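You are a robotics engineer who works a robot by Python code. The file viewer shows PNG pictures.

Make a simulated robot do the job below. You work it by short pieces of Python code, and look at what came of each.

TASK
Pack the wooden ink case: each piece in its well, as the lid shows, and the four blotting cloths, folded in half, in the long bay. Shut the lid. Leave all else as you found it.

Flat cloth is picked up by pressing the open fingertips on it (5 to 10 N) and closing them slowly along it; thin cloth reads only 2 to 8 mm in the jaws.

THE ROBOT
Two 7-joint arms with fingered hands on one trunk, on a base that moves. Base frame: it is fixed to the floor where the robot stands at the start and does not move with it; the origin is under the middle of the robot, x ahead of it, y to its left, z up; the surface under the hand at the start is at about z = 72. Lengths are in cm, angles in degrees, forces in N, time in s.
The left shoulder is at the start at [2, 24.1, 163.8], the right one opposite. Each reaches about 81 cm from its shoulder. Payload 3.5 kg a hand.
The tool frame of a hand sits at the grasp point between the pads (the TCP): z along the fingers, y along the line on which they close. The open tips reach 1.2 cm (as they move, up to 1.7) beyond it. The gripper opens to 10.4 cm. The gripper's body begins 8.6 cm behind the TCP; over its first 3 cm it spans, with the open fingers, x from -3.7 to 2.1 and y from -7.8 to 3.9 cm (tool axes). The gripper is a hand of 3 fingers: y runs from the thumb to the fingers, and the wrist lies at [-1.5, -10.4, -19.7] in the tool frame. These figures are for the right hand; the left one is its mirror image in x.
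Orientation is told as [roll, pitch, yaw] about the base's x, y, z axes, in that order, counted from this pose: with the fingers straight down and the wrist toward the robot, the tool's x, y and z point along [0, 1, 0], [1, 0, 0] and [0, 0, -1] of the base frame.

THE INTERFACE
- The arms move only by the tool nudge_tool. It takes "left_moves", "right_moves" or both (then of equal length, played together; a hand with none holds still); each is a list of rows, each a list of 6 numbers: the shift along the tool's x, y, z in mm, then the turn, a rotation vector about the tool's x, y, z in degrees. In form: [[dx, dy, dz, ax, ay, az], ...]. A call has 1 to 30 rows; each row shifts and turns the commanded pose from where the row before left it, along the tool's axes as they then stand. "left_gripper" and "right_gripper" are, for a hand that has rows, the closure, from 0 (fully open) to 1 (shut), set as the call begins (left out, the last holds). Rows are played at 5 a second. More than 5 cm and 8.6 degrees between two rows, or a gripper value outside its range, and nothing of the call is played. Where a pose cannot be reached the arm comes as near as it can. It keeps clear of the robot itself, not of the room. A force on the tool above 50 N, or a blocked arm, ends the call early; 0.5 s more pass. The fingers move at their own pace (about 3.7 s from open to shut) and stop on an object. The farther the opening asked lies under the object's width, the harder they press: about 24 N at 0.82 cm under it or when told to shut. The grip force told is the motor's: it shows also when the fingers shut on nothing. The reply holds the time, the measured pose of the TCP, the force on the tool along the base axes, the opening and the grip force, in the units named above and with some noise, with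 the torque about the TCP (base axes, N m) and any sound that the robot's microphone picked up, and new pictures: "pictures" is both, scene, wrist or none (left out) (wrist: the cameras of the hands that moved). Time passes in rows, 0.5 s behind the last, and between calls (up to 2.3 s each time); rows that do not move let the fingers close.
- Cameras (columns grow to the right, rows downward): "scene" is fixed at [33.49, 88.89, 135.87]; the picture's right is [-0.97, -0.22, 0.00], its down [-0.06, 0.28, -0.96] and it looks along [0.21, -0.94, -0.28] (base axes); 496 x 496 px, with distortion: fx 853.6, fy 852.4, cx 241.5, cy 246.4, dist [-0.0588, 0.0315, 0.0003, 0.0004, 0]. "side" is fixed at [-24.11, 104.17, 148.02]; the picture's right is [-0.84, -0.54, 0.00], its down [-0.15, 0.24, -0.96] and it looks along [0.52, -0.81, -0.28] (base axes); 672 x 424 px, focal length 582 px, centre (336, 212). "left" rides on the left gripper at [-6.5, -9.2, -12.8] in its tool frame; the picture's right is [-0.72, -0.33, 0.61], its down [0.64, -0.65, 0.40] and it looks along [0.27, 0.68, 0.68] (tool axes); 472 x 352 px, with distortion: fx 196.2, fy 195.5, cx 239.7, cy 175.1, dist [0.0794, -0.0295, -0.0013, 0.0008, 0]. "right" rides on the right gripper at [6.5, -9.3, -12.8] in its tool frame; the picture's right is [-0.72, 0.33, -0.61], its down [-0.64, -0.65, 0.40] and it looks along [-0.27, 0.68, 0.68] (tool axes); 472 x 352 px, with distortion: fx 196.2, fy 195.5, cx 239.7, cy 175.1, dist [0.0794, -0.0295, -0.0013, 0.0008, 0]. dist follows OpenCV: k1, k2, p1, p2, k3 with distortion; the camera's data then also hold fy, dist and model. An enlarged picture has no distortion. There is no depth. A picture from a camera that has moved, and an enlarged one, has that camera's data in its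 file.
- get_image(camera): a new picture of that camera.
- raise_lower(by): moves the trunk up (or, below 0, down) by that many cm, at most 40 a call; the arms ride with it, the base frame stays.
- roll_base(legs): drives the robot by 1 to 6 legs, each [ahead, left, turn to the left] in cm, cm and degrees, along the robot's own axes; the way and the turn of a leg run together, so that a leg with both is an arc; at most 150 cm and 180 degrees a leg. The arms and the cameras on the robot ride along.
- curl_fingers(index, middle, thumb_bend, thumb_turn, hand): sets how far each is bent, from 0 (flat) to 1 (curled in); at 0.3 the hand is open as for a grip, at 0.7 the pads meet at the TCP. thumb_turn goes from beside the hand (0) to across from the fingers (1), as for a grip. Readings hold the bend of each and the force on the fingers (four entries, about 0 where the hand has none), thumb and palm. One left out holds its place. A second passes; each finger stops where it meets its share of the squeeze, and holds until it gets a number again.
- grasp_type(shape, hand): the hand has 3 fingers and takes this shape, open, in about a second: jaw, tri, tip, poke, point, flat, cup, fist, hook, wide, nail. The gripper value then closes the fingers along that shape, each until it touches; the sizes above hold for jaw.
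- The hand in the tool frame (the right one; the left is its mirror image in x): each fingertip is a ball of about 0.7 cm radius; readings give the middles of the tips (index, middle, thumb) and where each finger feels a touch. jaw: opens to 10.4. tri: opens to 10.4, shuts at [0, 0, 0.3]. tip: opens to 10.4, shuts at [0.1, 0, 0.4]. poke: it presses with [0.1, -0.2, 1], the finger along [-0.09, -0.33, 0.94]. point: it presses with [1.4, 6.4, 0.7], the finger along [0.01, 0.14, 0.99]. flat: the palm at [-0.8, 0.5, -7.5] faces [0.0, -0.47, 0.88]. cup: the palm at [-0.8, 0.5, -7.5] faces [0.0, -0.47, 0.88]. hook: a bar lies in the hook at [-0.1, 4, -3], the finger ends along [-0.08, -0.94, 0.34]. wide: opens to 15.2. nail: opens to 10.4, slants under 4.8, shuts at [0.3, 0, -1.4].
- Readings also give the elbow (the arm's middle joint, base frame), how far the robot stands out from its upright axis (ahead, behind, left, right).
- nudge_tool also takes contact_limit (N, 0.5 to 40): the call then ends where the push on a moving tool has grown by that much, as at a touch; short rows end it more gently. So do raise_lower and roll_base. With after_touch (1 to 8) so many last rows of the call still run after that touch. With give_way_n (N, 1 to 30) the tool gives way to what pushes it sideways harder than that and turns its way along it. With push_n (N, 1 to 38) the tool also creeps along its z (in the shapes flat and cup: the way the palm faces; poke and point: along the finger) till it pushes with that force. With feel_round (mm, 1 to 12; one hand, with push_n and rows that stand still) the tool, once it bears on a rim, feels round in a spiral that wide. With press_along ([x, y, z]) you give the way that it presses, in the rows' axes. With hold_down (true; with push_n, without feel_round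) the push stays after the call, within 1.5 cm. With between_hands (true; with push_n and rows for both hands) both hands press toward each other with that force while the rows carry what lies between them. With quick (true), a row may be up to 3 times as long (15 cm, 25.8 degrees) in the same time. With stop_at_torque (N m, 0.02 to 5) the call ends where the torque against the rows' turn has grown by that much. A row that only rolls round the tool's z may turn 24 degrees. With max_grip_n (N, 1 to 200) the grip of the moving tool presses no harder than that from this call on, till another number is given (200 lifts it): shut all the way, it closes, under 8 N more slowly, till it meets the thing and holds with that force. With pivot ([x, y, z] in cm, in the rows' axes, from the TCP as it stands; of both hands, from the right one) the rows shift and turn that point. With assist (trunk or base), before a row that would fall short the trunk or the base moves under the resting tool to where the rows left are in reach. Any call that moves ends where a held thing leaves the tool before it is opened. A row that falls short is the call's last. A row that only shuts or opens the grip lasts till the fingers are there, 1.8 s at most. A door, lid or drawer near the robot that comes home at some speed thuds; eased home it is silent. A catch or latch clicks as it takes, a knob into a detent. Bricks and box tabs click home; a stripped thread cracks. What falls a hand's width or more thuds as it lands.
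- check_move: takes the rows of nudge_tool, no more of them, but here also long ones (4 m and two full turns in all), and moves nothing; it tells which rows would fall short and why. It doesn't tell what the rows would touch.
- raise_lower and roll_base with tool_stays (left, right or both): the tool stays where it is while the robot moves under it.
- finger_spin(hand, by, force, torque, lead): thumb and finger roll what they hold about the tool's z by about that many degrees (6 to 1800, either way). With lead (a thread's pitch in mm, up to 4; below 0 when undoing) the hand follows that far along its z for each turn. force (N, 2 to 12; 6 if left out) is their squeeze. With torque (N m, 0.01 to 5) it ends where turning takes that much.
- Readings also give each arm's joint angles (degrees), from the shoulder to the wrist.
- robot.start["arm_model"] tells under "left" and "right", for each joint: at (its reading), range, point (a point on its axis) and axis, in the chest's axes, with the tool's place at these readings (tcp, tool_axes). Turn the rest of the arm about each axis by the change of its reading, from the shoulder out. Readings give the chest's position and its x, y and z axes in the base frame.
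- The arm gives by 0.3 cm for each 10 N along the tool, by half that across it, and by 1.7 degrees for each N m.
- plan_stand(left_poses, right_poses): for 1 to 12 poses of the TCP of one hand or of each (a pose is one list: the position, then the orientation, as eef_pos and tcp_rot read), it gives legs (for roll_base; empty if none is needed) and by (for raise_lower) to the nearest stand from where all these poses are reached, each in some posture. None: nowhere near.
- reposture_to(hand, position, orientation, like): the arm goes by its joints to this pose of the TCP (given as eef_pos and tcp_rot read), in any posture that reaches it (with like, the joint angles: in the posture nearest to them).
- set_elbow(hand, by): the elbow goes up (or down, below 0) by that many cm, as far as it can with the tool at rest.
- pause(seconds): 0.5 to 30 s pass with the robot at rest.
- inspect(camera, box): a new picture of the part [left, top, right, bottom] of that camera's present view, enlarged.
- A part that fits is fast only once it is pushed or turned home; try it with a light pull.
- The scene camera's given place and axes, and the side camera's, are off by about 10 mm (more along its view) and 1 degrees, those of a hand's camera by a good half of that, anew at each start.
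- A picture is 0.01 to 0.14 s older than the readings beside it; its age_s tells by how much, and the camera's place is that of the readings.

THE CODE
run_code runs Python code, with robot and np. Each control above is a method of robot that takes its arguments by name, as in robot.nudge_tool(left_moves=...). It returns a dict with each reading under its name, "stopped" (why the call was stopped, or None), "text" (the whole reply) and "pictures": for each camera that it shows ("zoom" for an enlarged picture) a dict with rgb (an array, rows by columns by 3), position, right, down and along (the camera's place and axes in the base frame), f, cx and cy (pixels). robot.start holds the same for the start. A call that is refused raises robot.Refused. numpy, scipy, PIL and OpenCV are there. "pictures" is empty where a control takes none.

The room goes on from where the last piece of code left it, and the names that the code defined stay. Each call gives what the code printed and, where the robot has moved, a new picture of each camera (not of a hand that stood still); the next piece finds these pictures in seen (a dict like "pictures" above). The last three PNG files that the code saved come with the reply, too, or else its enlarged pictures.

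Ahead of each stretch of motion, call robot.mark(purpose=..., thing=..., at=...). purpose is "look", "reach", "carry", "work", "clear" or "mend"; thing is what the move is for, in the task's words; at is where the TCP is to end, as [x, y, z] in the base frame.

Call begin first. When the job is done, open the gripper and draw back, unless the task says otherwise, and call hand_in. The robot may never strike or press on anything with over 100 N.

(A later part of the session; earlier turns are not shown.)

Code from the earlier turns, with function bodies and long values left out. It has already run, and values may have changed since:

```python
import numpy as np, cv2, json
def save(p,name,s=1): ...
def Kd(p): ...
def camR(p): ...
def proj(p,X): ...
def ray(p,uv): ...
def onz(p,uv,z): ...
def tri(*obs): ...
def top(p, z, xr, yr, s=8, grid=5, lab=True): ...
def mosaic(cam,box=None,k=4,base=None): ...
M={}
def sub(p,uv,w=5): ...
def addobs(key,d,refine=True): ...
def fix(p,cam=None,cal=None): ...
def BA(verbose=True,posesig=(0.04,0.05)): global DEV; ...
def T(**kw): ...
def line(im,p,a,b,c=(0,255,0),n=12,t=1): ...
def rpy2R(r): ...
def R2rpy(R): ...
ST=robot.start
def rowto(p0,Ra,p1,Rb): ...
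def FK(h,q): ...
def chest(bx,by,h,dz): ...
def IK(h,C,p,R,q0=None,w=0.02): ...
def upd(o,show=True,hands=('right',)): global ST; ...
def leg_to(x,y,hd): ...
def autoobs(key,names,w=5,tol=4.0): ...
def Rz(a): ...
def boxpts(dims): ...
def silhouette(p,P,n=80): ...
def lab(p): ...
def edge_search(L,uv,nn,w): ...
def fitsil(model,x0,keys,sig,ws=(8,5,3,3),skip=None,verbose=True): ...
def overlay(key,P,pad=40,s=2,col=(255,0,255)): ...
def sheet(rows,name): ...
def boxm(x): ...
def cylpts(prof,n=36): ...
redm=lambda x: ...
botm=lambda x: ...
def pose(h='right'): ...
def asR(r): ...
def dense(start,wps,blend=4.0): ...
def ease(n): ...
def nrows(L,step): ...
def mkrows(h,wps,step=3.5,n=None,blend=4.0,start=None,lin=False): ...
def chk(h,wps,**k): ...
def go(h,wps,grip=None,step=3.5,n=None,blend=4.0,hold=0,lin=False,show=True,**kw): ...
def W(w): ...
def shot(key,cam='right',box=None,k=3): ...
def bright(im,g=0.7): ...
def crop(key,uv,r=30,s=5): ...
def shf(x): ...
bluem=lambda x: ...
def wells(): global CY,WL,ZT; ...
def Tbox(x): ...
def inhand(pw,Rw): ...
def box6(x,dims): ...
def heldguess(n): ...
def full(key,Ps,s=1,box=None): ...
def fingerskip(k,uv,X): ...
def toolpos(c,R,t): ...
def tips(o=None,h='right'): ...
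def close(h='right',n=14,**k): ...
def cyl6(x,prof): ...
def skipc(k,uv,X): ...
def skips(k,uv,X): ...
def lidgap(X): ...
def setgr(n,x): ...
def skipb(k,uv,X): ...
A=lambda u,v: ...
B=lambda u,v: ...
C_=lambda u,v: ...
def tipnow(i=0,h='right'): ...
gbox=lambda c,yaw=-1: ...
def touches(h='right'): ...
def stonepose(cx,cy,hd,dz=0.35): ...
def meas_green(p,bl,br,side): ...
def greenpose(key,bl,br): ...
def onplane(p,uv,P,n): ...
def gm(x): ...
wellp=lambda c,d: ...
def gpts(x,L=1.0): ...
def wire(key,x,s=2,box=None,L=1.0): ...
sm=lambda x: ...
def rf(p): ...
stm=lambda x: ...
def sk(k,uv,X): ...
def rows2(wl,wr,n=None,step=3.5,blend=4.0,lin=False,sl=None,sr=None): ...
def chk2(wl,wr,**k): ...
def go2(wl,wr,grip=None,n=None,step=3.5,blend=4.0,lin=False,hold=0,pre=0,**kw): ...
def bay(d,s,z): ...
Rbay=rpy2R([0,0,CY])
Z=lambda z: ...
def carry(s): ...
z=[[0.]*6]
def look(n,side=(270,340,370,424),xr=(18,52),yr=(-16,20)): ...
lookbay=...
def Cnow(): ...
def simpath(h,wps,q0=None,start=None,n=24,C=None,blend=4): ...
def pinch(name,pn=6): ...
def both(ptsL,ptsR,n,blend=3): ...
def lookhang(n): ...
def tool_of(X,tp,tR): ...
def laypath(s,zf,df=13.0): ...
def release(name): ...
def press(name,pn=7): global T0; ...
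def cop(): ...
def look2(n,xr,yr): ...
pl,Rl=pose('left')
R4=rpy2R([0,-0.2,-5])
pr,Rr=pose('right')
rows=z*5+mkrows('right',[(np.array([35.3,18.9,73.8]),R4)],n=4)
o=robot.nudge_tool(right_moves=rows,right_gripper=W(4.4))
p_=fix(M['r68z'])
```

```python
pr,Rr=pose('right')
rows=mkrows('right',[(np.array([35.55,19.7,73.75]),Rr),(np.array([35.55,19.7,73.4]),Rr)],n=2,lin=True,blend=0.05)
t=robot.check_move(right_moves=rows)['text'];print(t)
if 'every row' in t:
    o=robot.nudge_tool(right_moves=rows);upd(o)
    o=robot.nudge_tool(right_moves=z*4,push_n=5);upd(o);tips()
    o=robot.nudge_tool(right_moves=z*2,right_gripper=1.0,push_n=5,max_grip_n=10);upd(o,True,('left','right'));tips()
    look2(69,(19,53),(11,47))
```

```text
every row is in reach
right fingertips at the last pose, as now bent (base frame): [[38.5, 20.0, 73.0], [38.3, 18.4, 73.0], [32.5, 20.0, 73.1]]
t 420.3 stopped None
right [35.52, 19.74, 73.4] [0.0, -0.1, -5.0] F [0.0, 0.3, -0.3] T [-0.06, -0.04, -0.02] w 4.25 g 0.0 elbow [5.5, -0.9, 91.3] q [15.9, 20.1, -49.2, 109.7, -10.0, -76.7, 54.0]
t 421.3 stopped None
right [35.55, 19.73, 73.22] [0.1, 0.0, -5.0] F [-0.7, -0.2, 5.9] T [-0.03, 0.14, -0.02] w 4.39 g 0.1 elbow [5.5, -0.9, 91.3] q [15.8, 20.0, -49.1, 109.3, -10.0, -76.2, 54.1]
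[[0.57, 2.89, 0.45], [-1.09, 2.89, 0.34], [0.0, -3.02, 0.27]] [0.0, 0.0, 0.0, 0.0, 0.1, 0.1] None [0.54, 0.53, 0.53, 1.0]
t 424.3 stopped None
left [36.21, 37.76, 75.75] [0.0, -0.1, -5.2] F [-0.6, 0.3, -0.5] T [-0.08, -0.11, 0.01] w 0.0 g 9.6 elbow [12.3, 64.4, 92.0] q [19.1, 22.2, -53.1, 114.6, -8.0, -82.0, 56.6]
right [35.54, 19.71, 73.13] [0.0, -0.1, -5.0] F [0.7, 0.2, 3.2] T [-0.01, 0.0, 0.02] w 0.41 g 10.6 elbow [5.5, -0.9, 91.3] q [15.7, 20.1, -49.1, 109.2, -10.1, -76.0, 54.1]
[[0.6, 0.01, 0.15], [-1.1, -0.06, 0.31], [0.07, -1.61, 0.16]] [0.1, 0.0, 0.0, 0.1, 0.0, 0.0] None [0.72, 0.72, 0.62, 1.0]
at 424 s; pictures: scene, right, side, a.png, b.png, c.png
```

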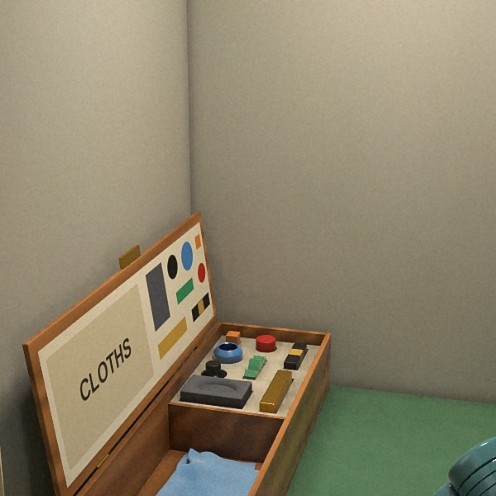

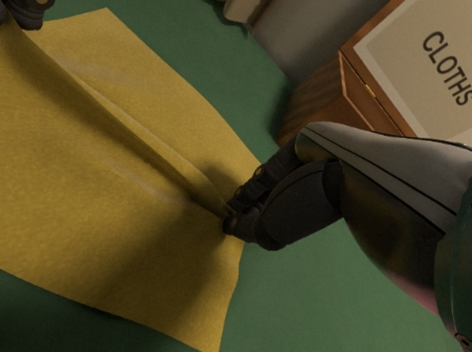

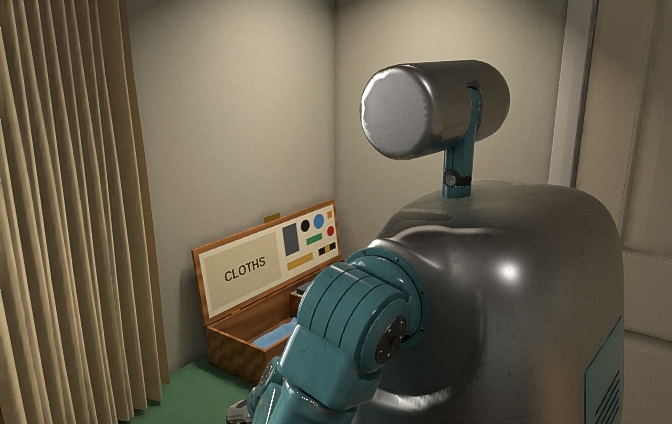

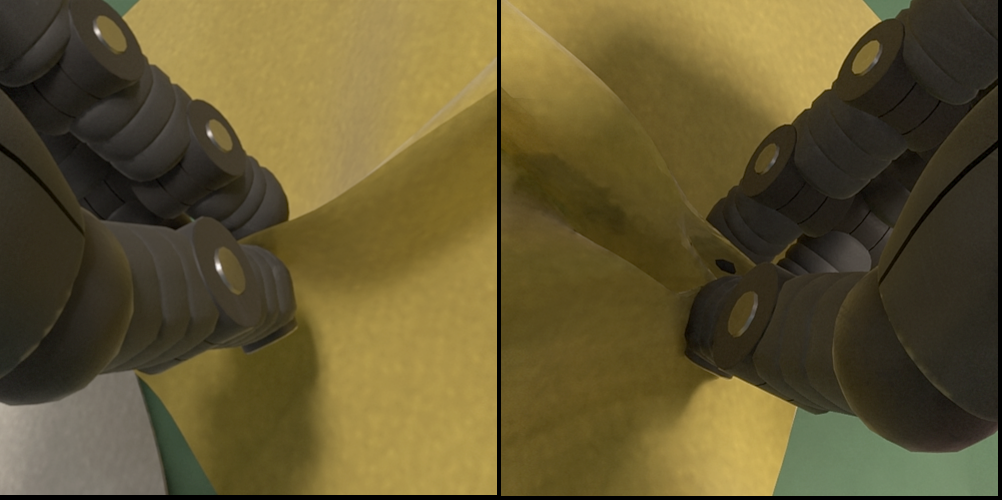

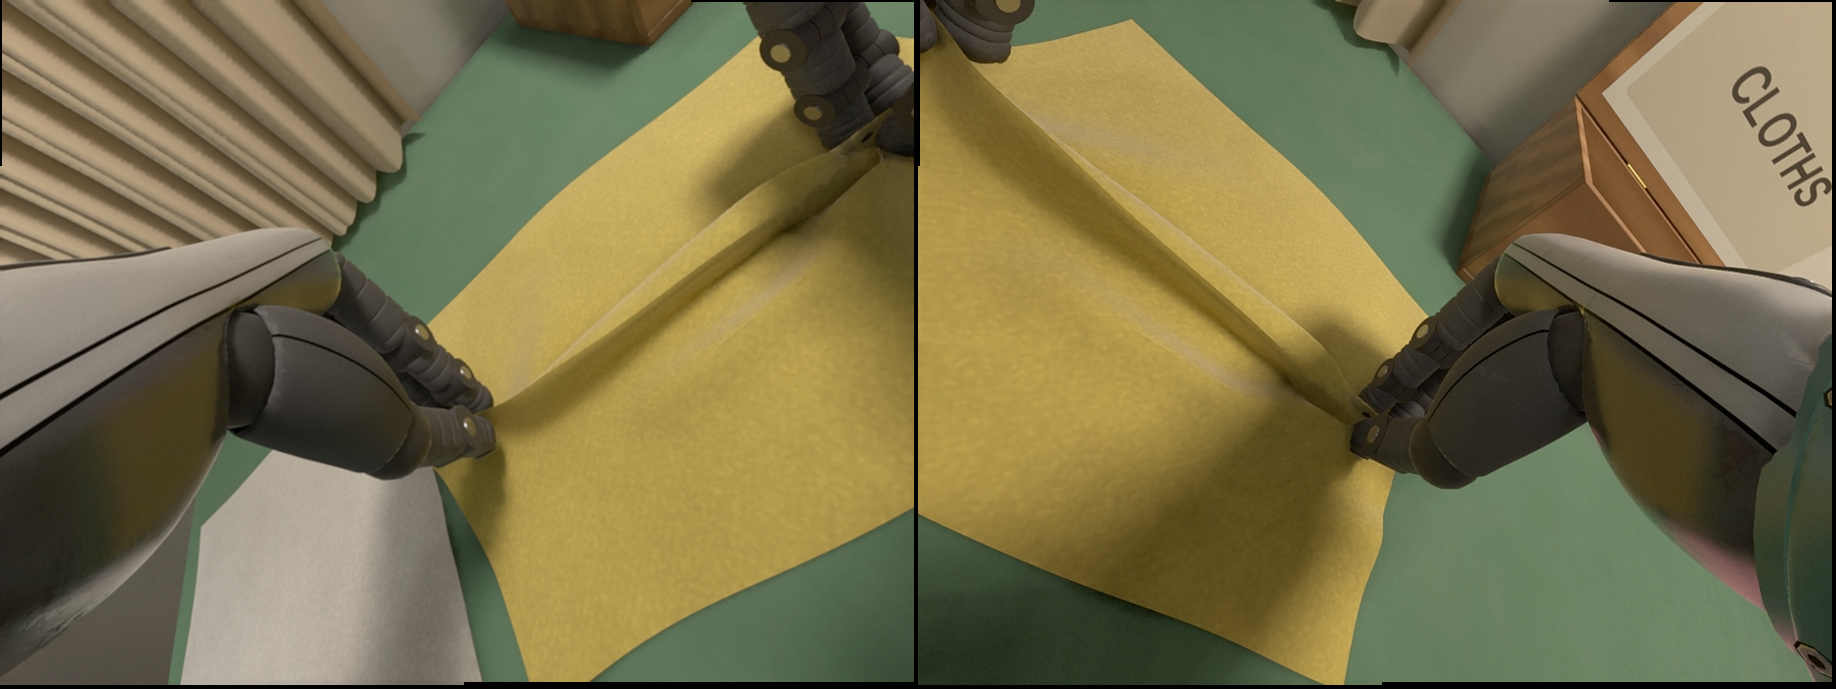

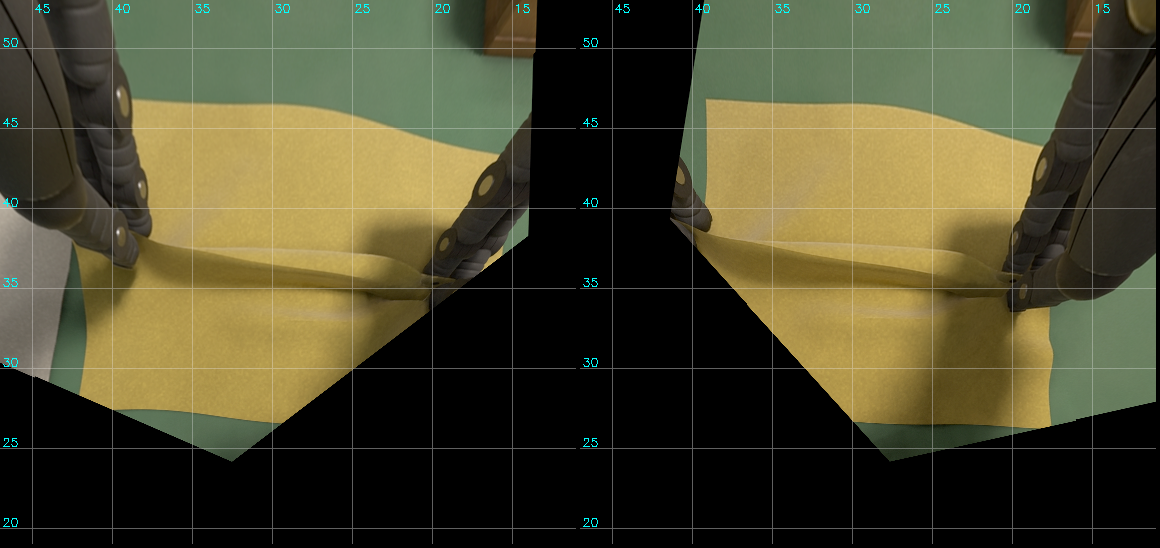

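```python
pl,Rl=pose('left');pr,Rr=pose('right');hs=9.2
bx,by,bh=ST['robot x, y, heading'];disp=np.array([-0.16-bx,5.6-by,0])
cL=bay(-9.5,hs-0.3,86.0)-disp;cR=bay(-9.5,-hs-0.3,86.0)-disp;print(cL,cR)
robot.mark(purpose='carry',thing='yellow blotting cloth',at=[float(v) for v in bay(13,-hs-0.3,77)])
o=go2([(cL,Rbay)],[(cR,Rbay)],n=11);tips(o,'left');tips(o,'right');print(o['stands out'],np.array(o['right_elbow'])+disp)
shot('right70','right',None,2);shot('left70','left',None,2);sheet([[bright(M['left70']['rgb']),bright(M['right70']['rgb'])]],'b.png')
```

```text
[36.56 37.92 86.  ] [35.42 19.56 86.  ]
t 427.0 stopped None
left [36.55, 37.9, 86.02] [-0.1, -0.2, -3.7] F [-0.5, -0.4, -0.2] T [-0.08, -0.07, 0.03] w 0.0 g 10.2 elbow [15.9, 62.7, 92.8] q [26.4, 19.2, -48.7, 128.4, -2.1, -102.5, 51.9]
right [35.43, 19.52, 85.87] [0.1, -0.3, -3.4] F [-0.1, 1.3, -0.7] T [-0.1, -0.06, -0.07] w 0.0 g 9.6 elbow [9.5, -0.7, 92.3] q [23.5, 18.7, -44.5, 128.6, -1.9, -99.9, 46.2]
[[-0.71, 0.31, 0.45], [1.03, 0.46, 0.41], [0.02, -1.05, 0.4]] [0.0, 0.0, 0.0, 0.1, 0.1, 0.0] None [0.68, 0.71, 0.7, 1.0]
[[0.61, -0.08, 0.27], [-1.01, -0.04, 0.38], [0.13, -1.58, 0.36]] [0.0, 0.1, 0.0, 0.1, 0.0, 0.1] None [0.71, 0.72, 0.64, 1.0]
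[45.0, 24.0, 39.0, 39.0] [ 13.73 -27.37  92.3 ]
at 428 s; pictures: scene, right, left, side, b.png
```

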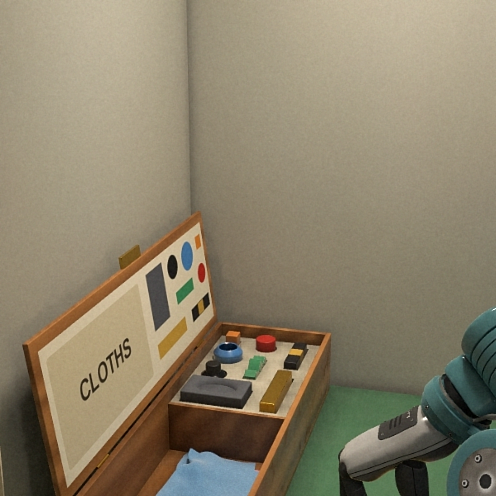

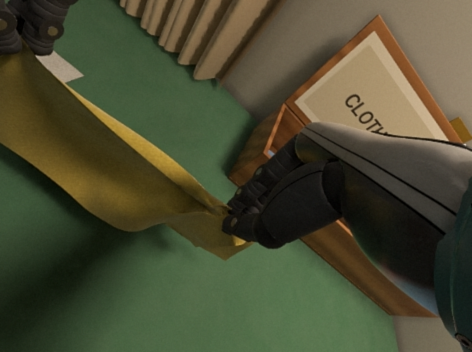

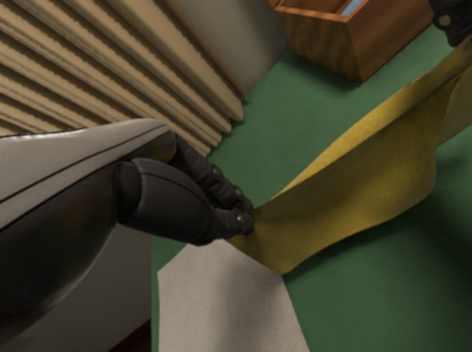

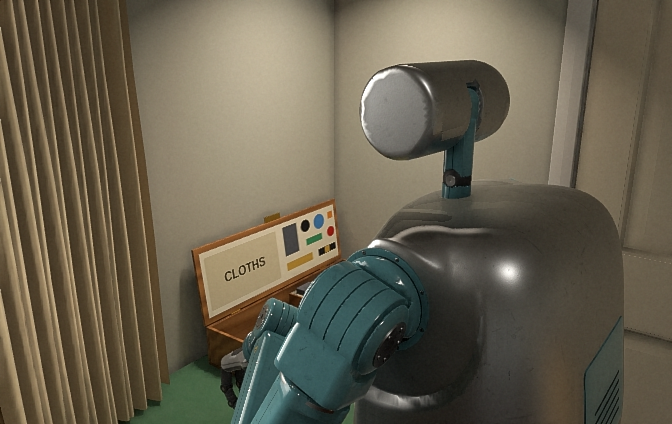

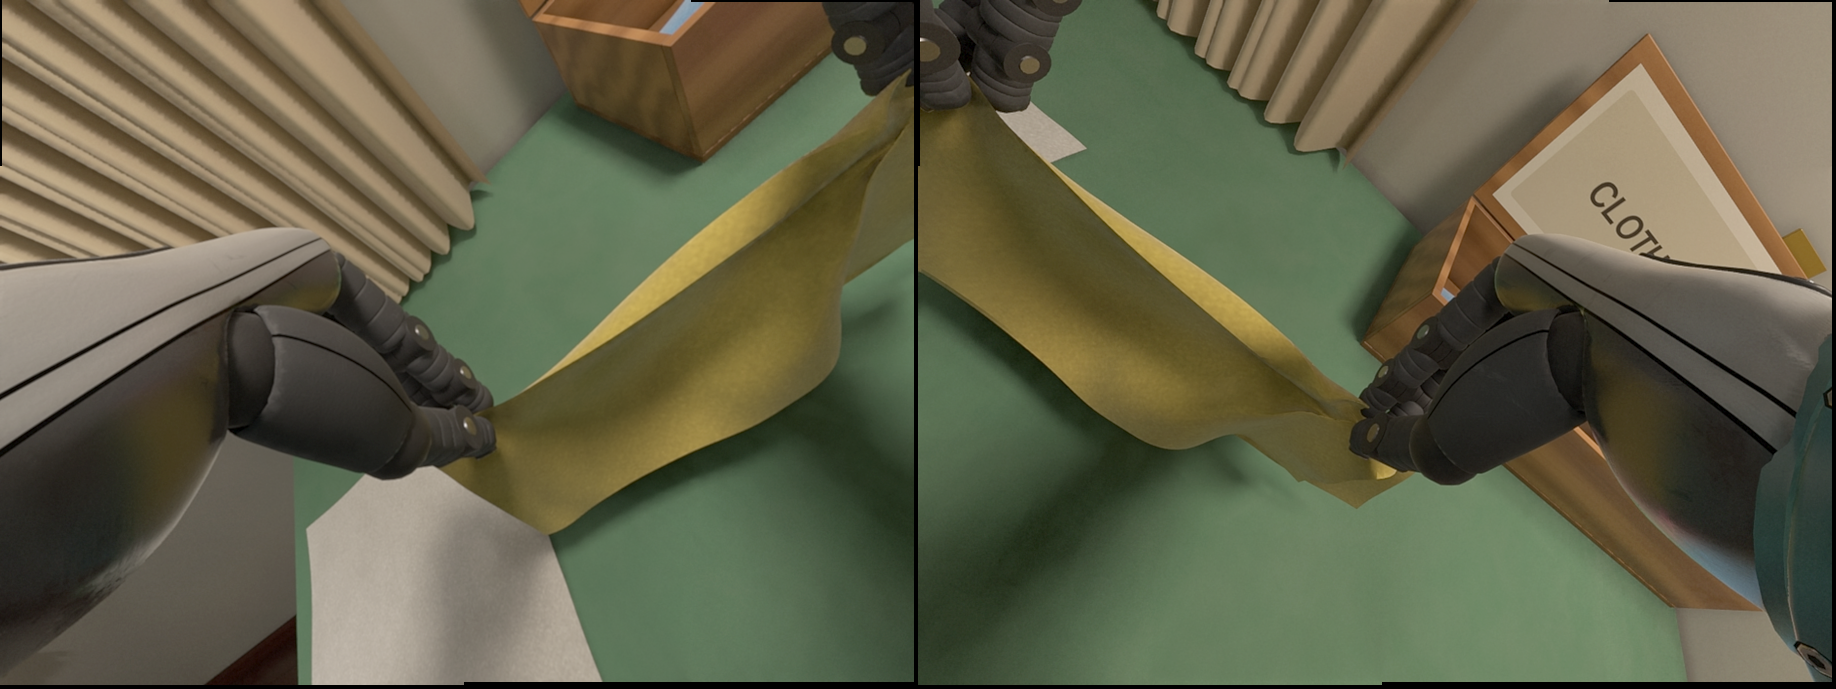

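```python
print('blue heights',T(left62=(529,440),right62=(103,201)),T(left62=(853,191),right62=(406,429)),T(left62=(824,242),right62=(366,419)))
o=robot.roll_base(legs=[leg_to(-0.16,6.0,-4.8)]);upd(o,True,('left','right'));print(o['robot x, y, heading'],o['stands out'])
wl=laypath(hs+0.1-0.3,77.0);wr=laypath(-hs-0.1-0.3,77.0)
t=chk2(wl,wr,n=24,blend=3)
lookhang(71)
```

```text
blue heights (array([65.28, 13.16, 72.51]), array([0.09, 0.09])) (array([ 62.58, -11.1 ,  74.49]), array([0.05, 0.05])) (array([61.52, -8.06, 74.31]), array([0.1, 0.1]))
t 430.6 stopped None
left [40.77, 11.35, 86.01] [-0.1, -0.2, -3.8] F [-0.4, 0.1, -0.2] T [-0.14, -0.03, -0.02] w 0.0 g 10.0 elbow [20.2, 36.3, 92.8] q [26.4, 19.2, -48.8, 128.4, -2.2, -102.5, 51.9]
right [39.58, -7.01, 85.8] [0.1, -0.2, -3.5] F [0.2, 0.8, 0.2] T [-0.05, 0.03, -0.03] w 0.0 g 9.4 elbow [13.6, -27.2, 92.3] q [23.4, 18.7, -44.6, 128.5, -1.9, -99.9, 46.2]
[-0.01, 6.1, -4.9] [45.0, 24.0, 39.0, 39.0]
24 every row is in reach
left fingertips at the last pose, as now bent (base frame): [[63.7, 9.2, 76.6], [63.8, 10.9, 76.7], [62.3, 10.0, 76.4]]
right fingertips at the last pose, as now bent (base frame): [[62.1, -8.0, 76.7], [62.0, -9.6, 76.6], [60.6, -8.4, 76.4]]
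at 431 s; pictures: scene, right, left, side, a.png, b.png
```

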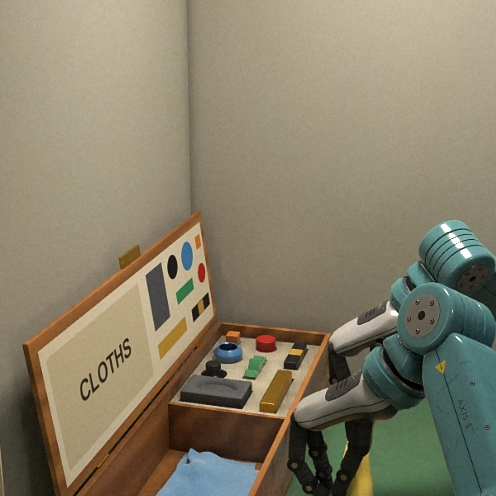

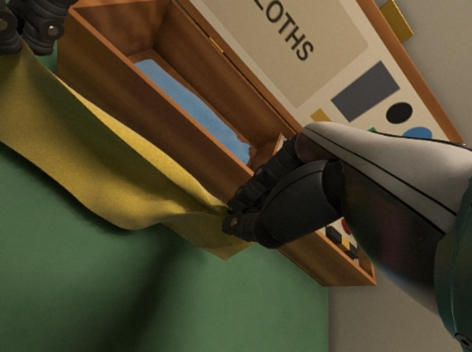

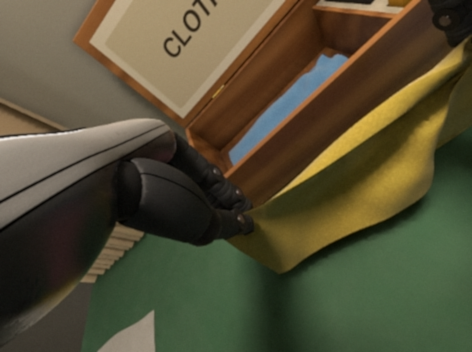

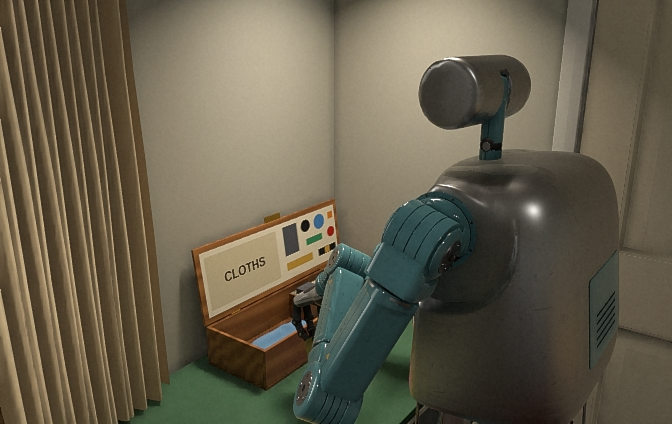

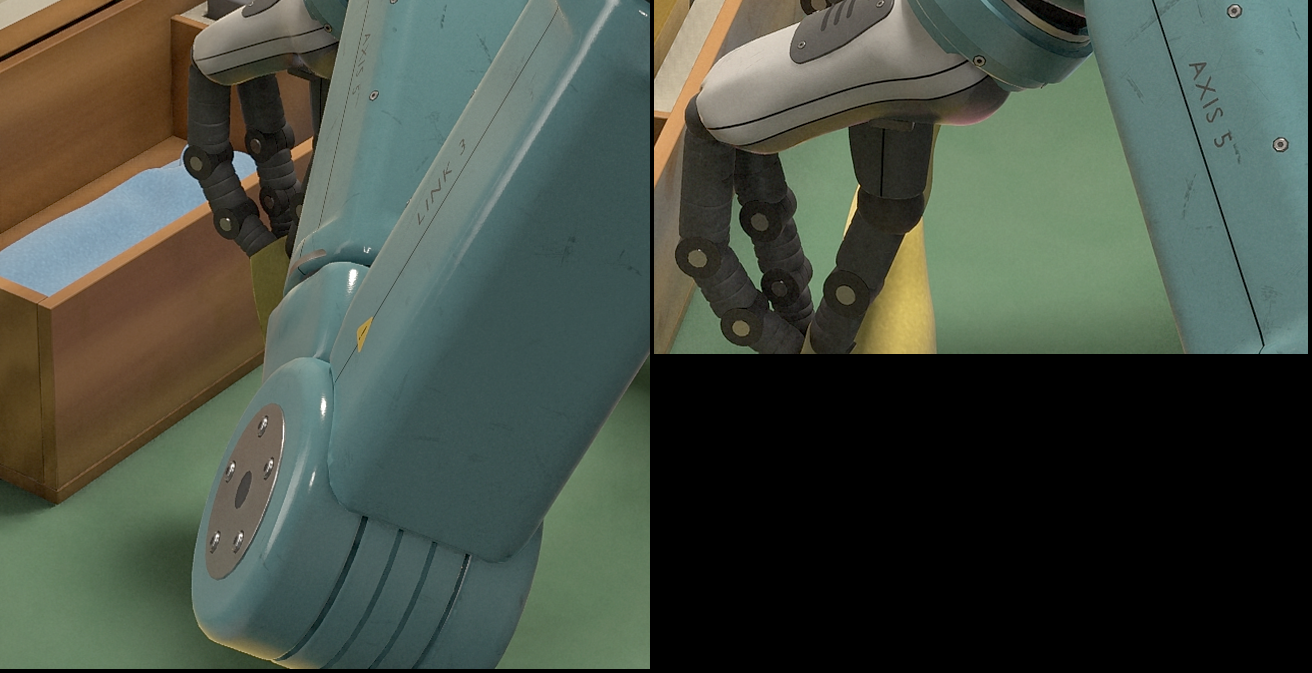

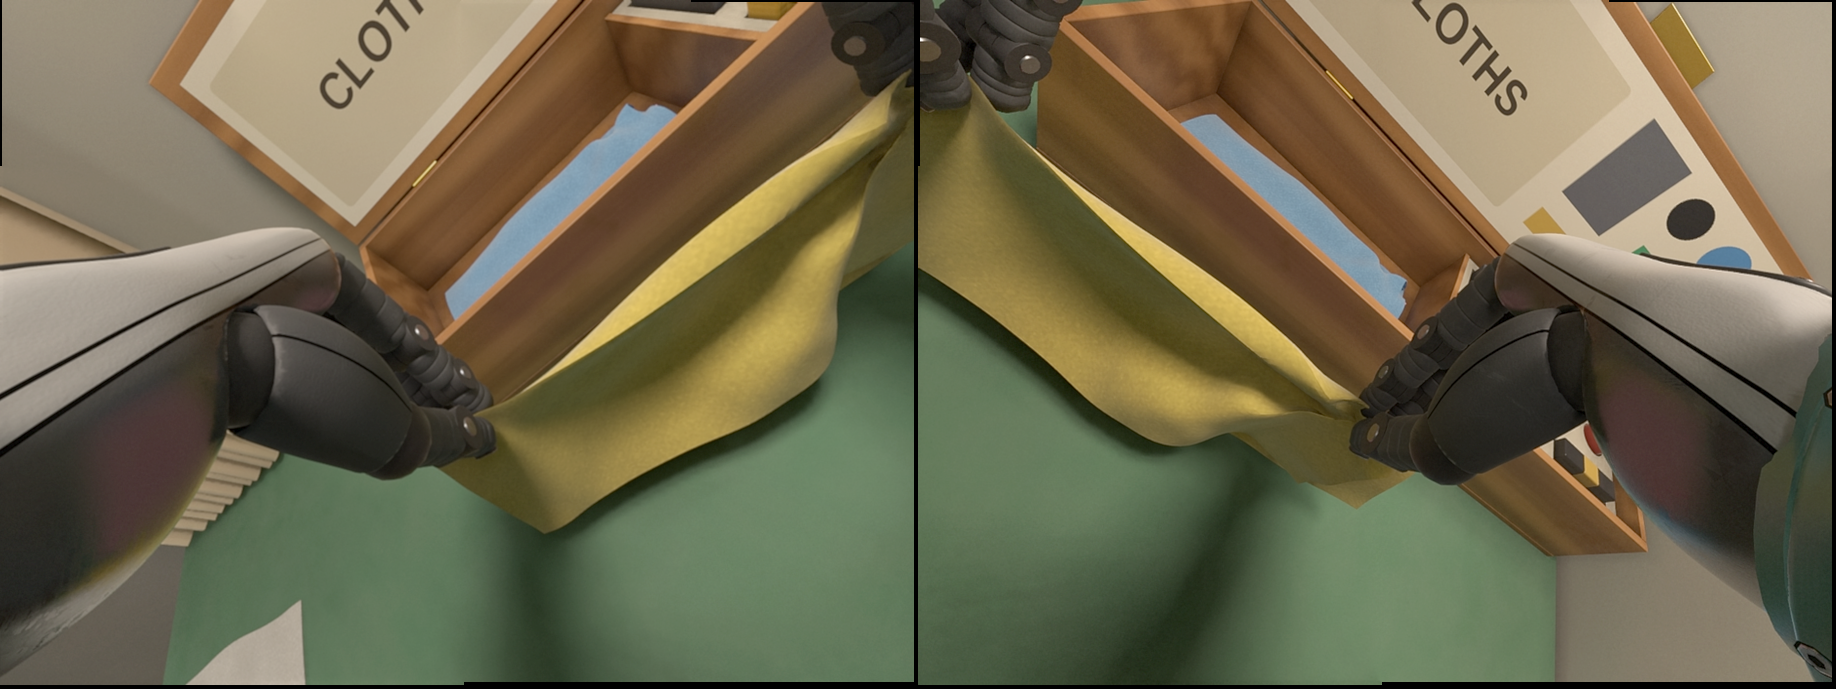

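```python
wl=laypath(hs+0.1,76.7,12.5);wr=laypath(-hs-0.1,76.7,12.9)
robot.mark(purpose='carry',thing='yellow blotting cloth',at=[float(v) for v in wr[-1][0]])
o=go2(wl,wr,n=24,blend=3);tips(o,'left');tips(o,'right')
lookbay(72)
```

```text
t 436.6 stopped None
left [62.78, 10.2, 76.71] [0.1, -12.0, -3.5] F [-0.5, -0.3, 0.2] T [-0.08, 0.0, 0.03] w 0.0 g 9.4 elbow [26.9, 30.2, 95.8] q [41.3, 8.5, -44.5, 70.7, -6.8, -54.7, 49.7]
right [61.99, -8.29, 76.68] [0.3, -11.8, -3.9] F [0.2, 1.5, 0.6] T [-0.13, 0.1, -0.08] w 0.0 g 10.1 elbow [23.2, -22.3, 96.3] q [42.8, 7.7, -44.6, 67.7, -4.3, -52.1, 47.1]
[[-0.71, 0.31, 0.45], [1.03, 0.46, 0.41], [0.02, -1.05, 0.4]] [0.0, 0.0, 0.1, 0.0, 0.0, 0.1] None [0.68, 0.71, 0.7, 1.0]
[[0.58, 0.0, 0.28], [-1.01, -0.04, 0.38], [0.13, -1.58, 0.36]] [0.0, 0.1, 0.0, 0.0, 0.0, 0.0] None [0.71, 0.72, 0.64, 1.0]
at 437 s; pictures: scene, right, left, side, a.png, b.png
```

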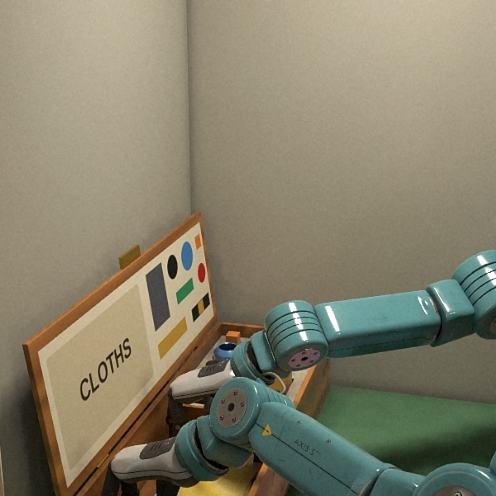

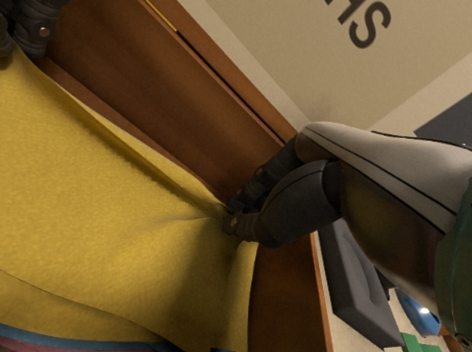

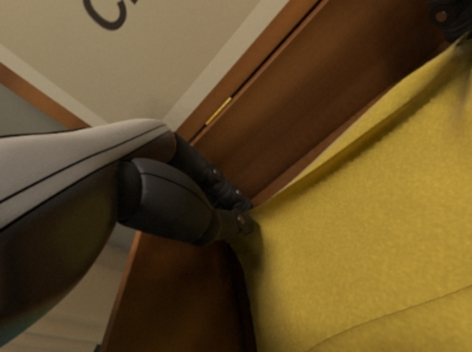

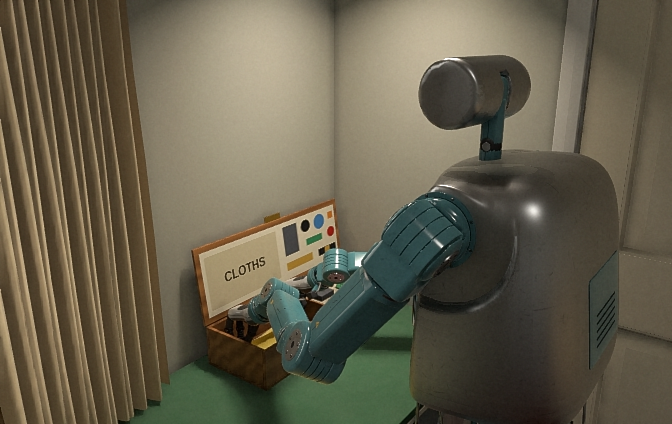

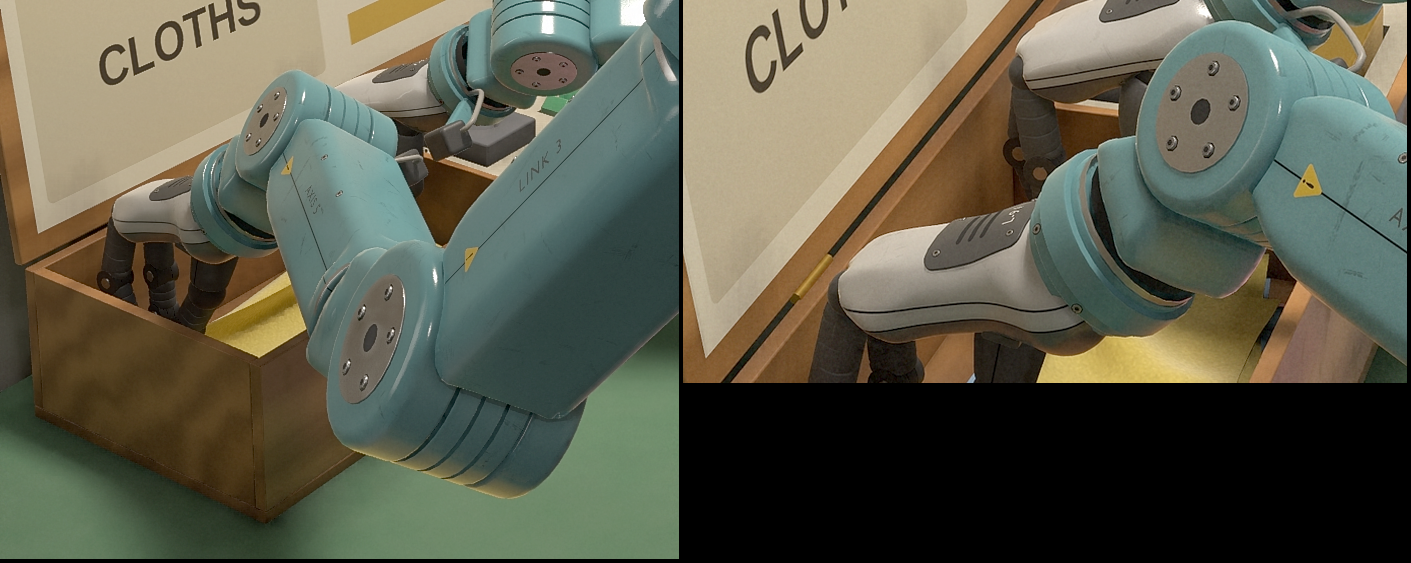

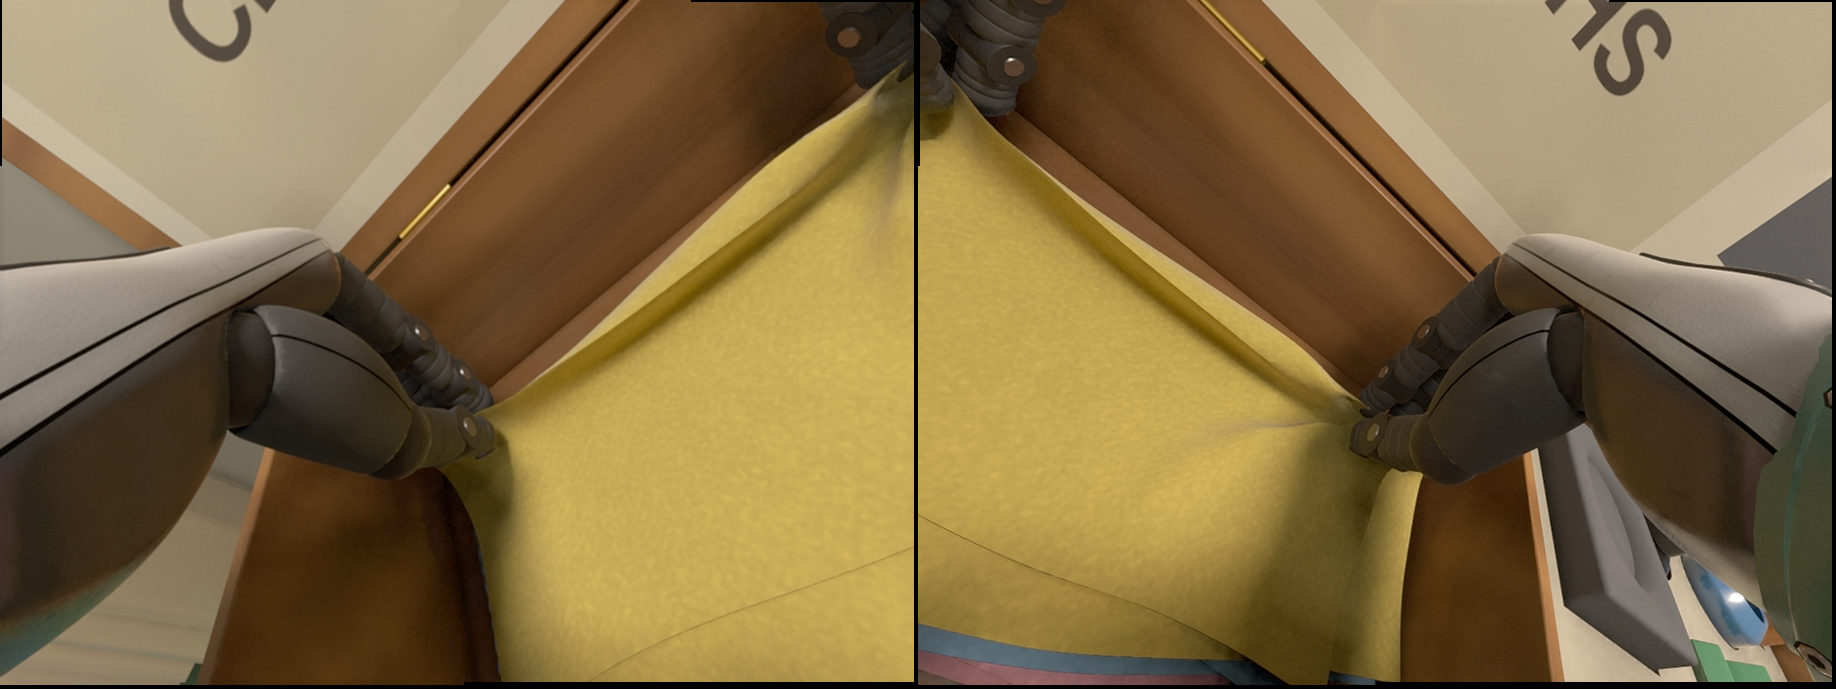

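```python
o=release('yellow blotting cloth')
lookbay(73)
sheet([[bright(top(fix(M[k]),74.8,(46,70),(-16,18),s=20)) for k in ('left73','right73')]],'c.png')
```

```text
t 440.1 stopped None
left [58.76, 10.46, 86.5] [-0.1, -3.1, -3.6] F [0.1, -0.1, -0.4] T [0.0, -0.03, 0.03] w 1.7 g 0.1 elbow [28.6, 31.8, 97.5] q [45.2, 11.7, -41.0, 91.3, 6.7, -82.2, 41.9]
right [57.94, -7.99, 86.56] [0.0, -3.3, -3.3] F [0.1, 0.3, -0.5] T [-0.05, -0.03, -0.02] w 1.67 g 0.0 elbow [24.4, -24.5, 97.9] q [46.5, 11.4, -41.6, 89.1, 8.4, -80.0, 39.7]
[[-0.59, 1.51, 0.43], [1.06, 1.4, 0.42], [-0.02, -1.65, 0.24]] [0.1, 0.0, 0.0, 0.1, 0.0, 0.0] None [0.64, 0.64, 0.64, 1.0]
[[0.59, 1.47, 0.39], [-1.11, 1.48, 0.43], [0.02, -1.59, 0.29]] [0.1, 0.0, 0.0, 0.0, 0.1, 0.0] None [0.64, 0.64, 0.64, 1.0]
at 440 s; pictures: scene, right, left, side, a.png, b.png, c.png
```

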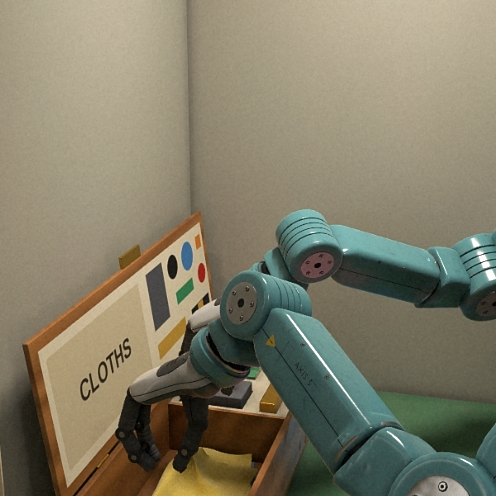

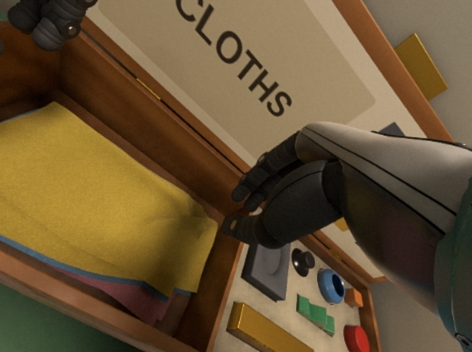

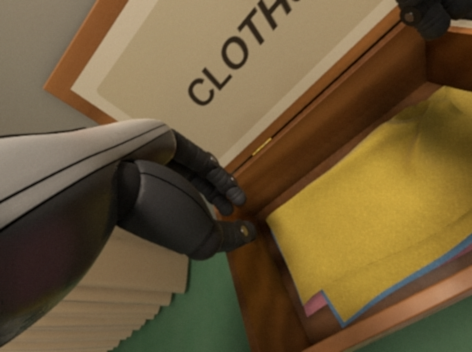

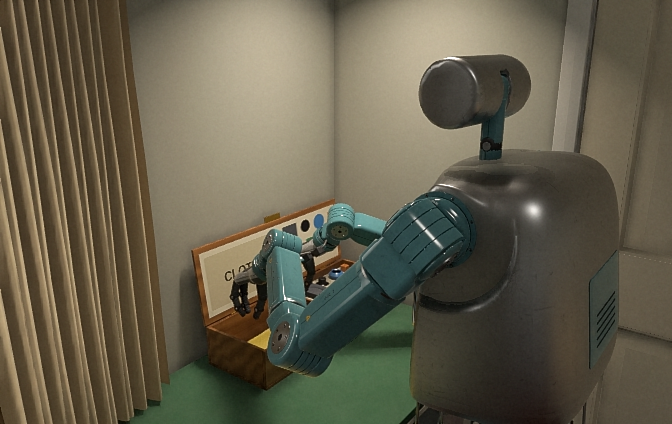

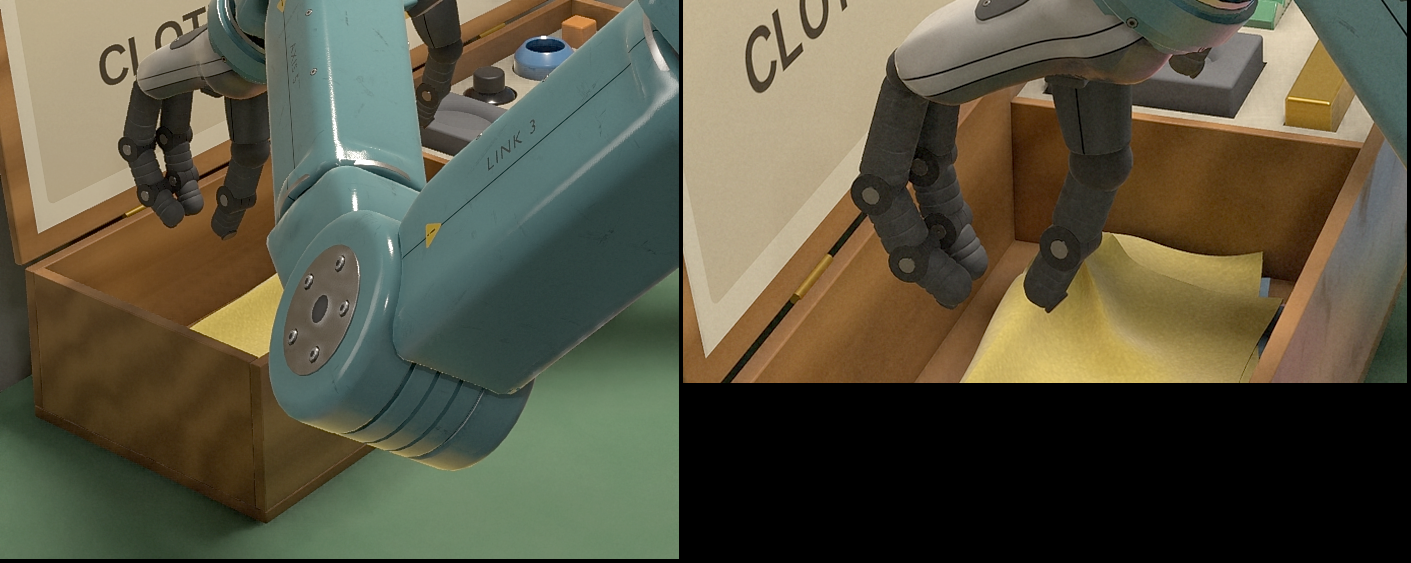

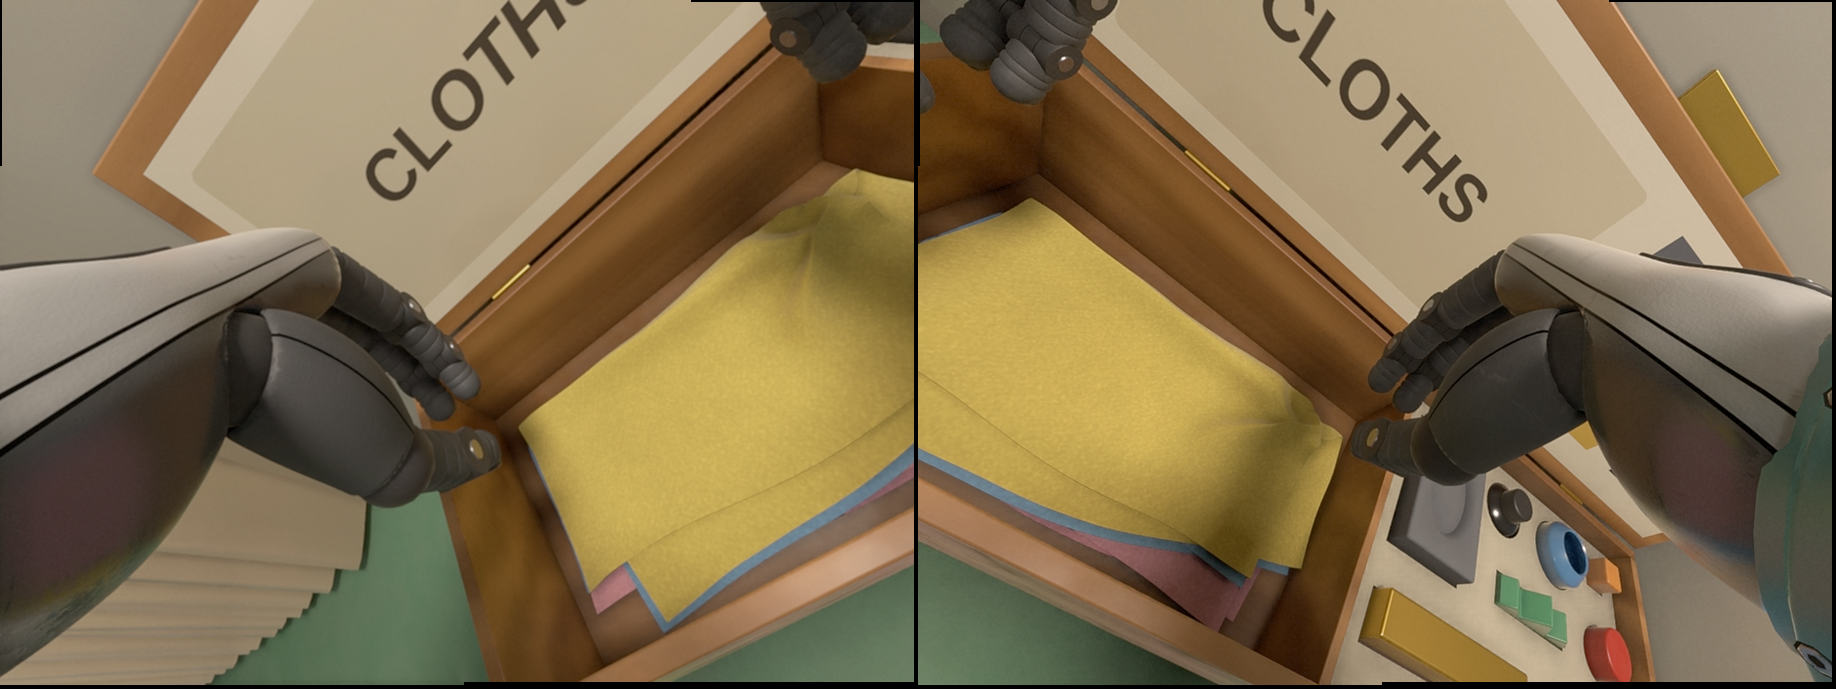

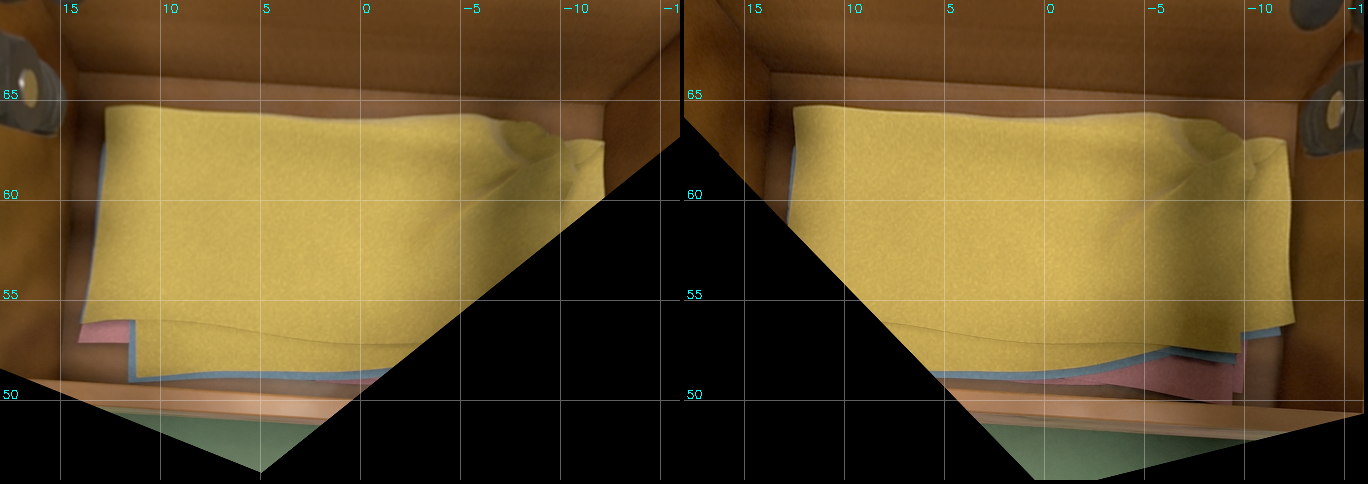

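```python
ims=[bright(top(fix(M[k]),0,(-60,110),(30,200),s=3,grid=20)) for k in ('left21','left0','left70','left63')]
sheet([ims[:2],ims[2:]],'a.png')
```

```text
at 440 s; pictures: a.png
```

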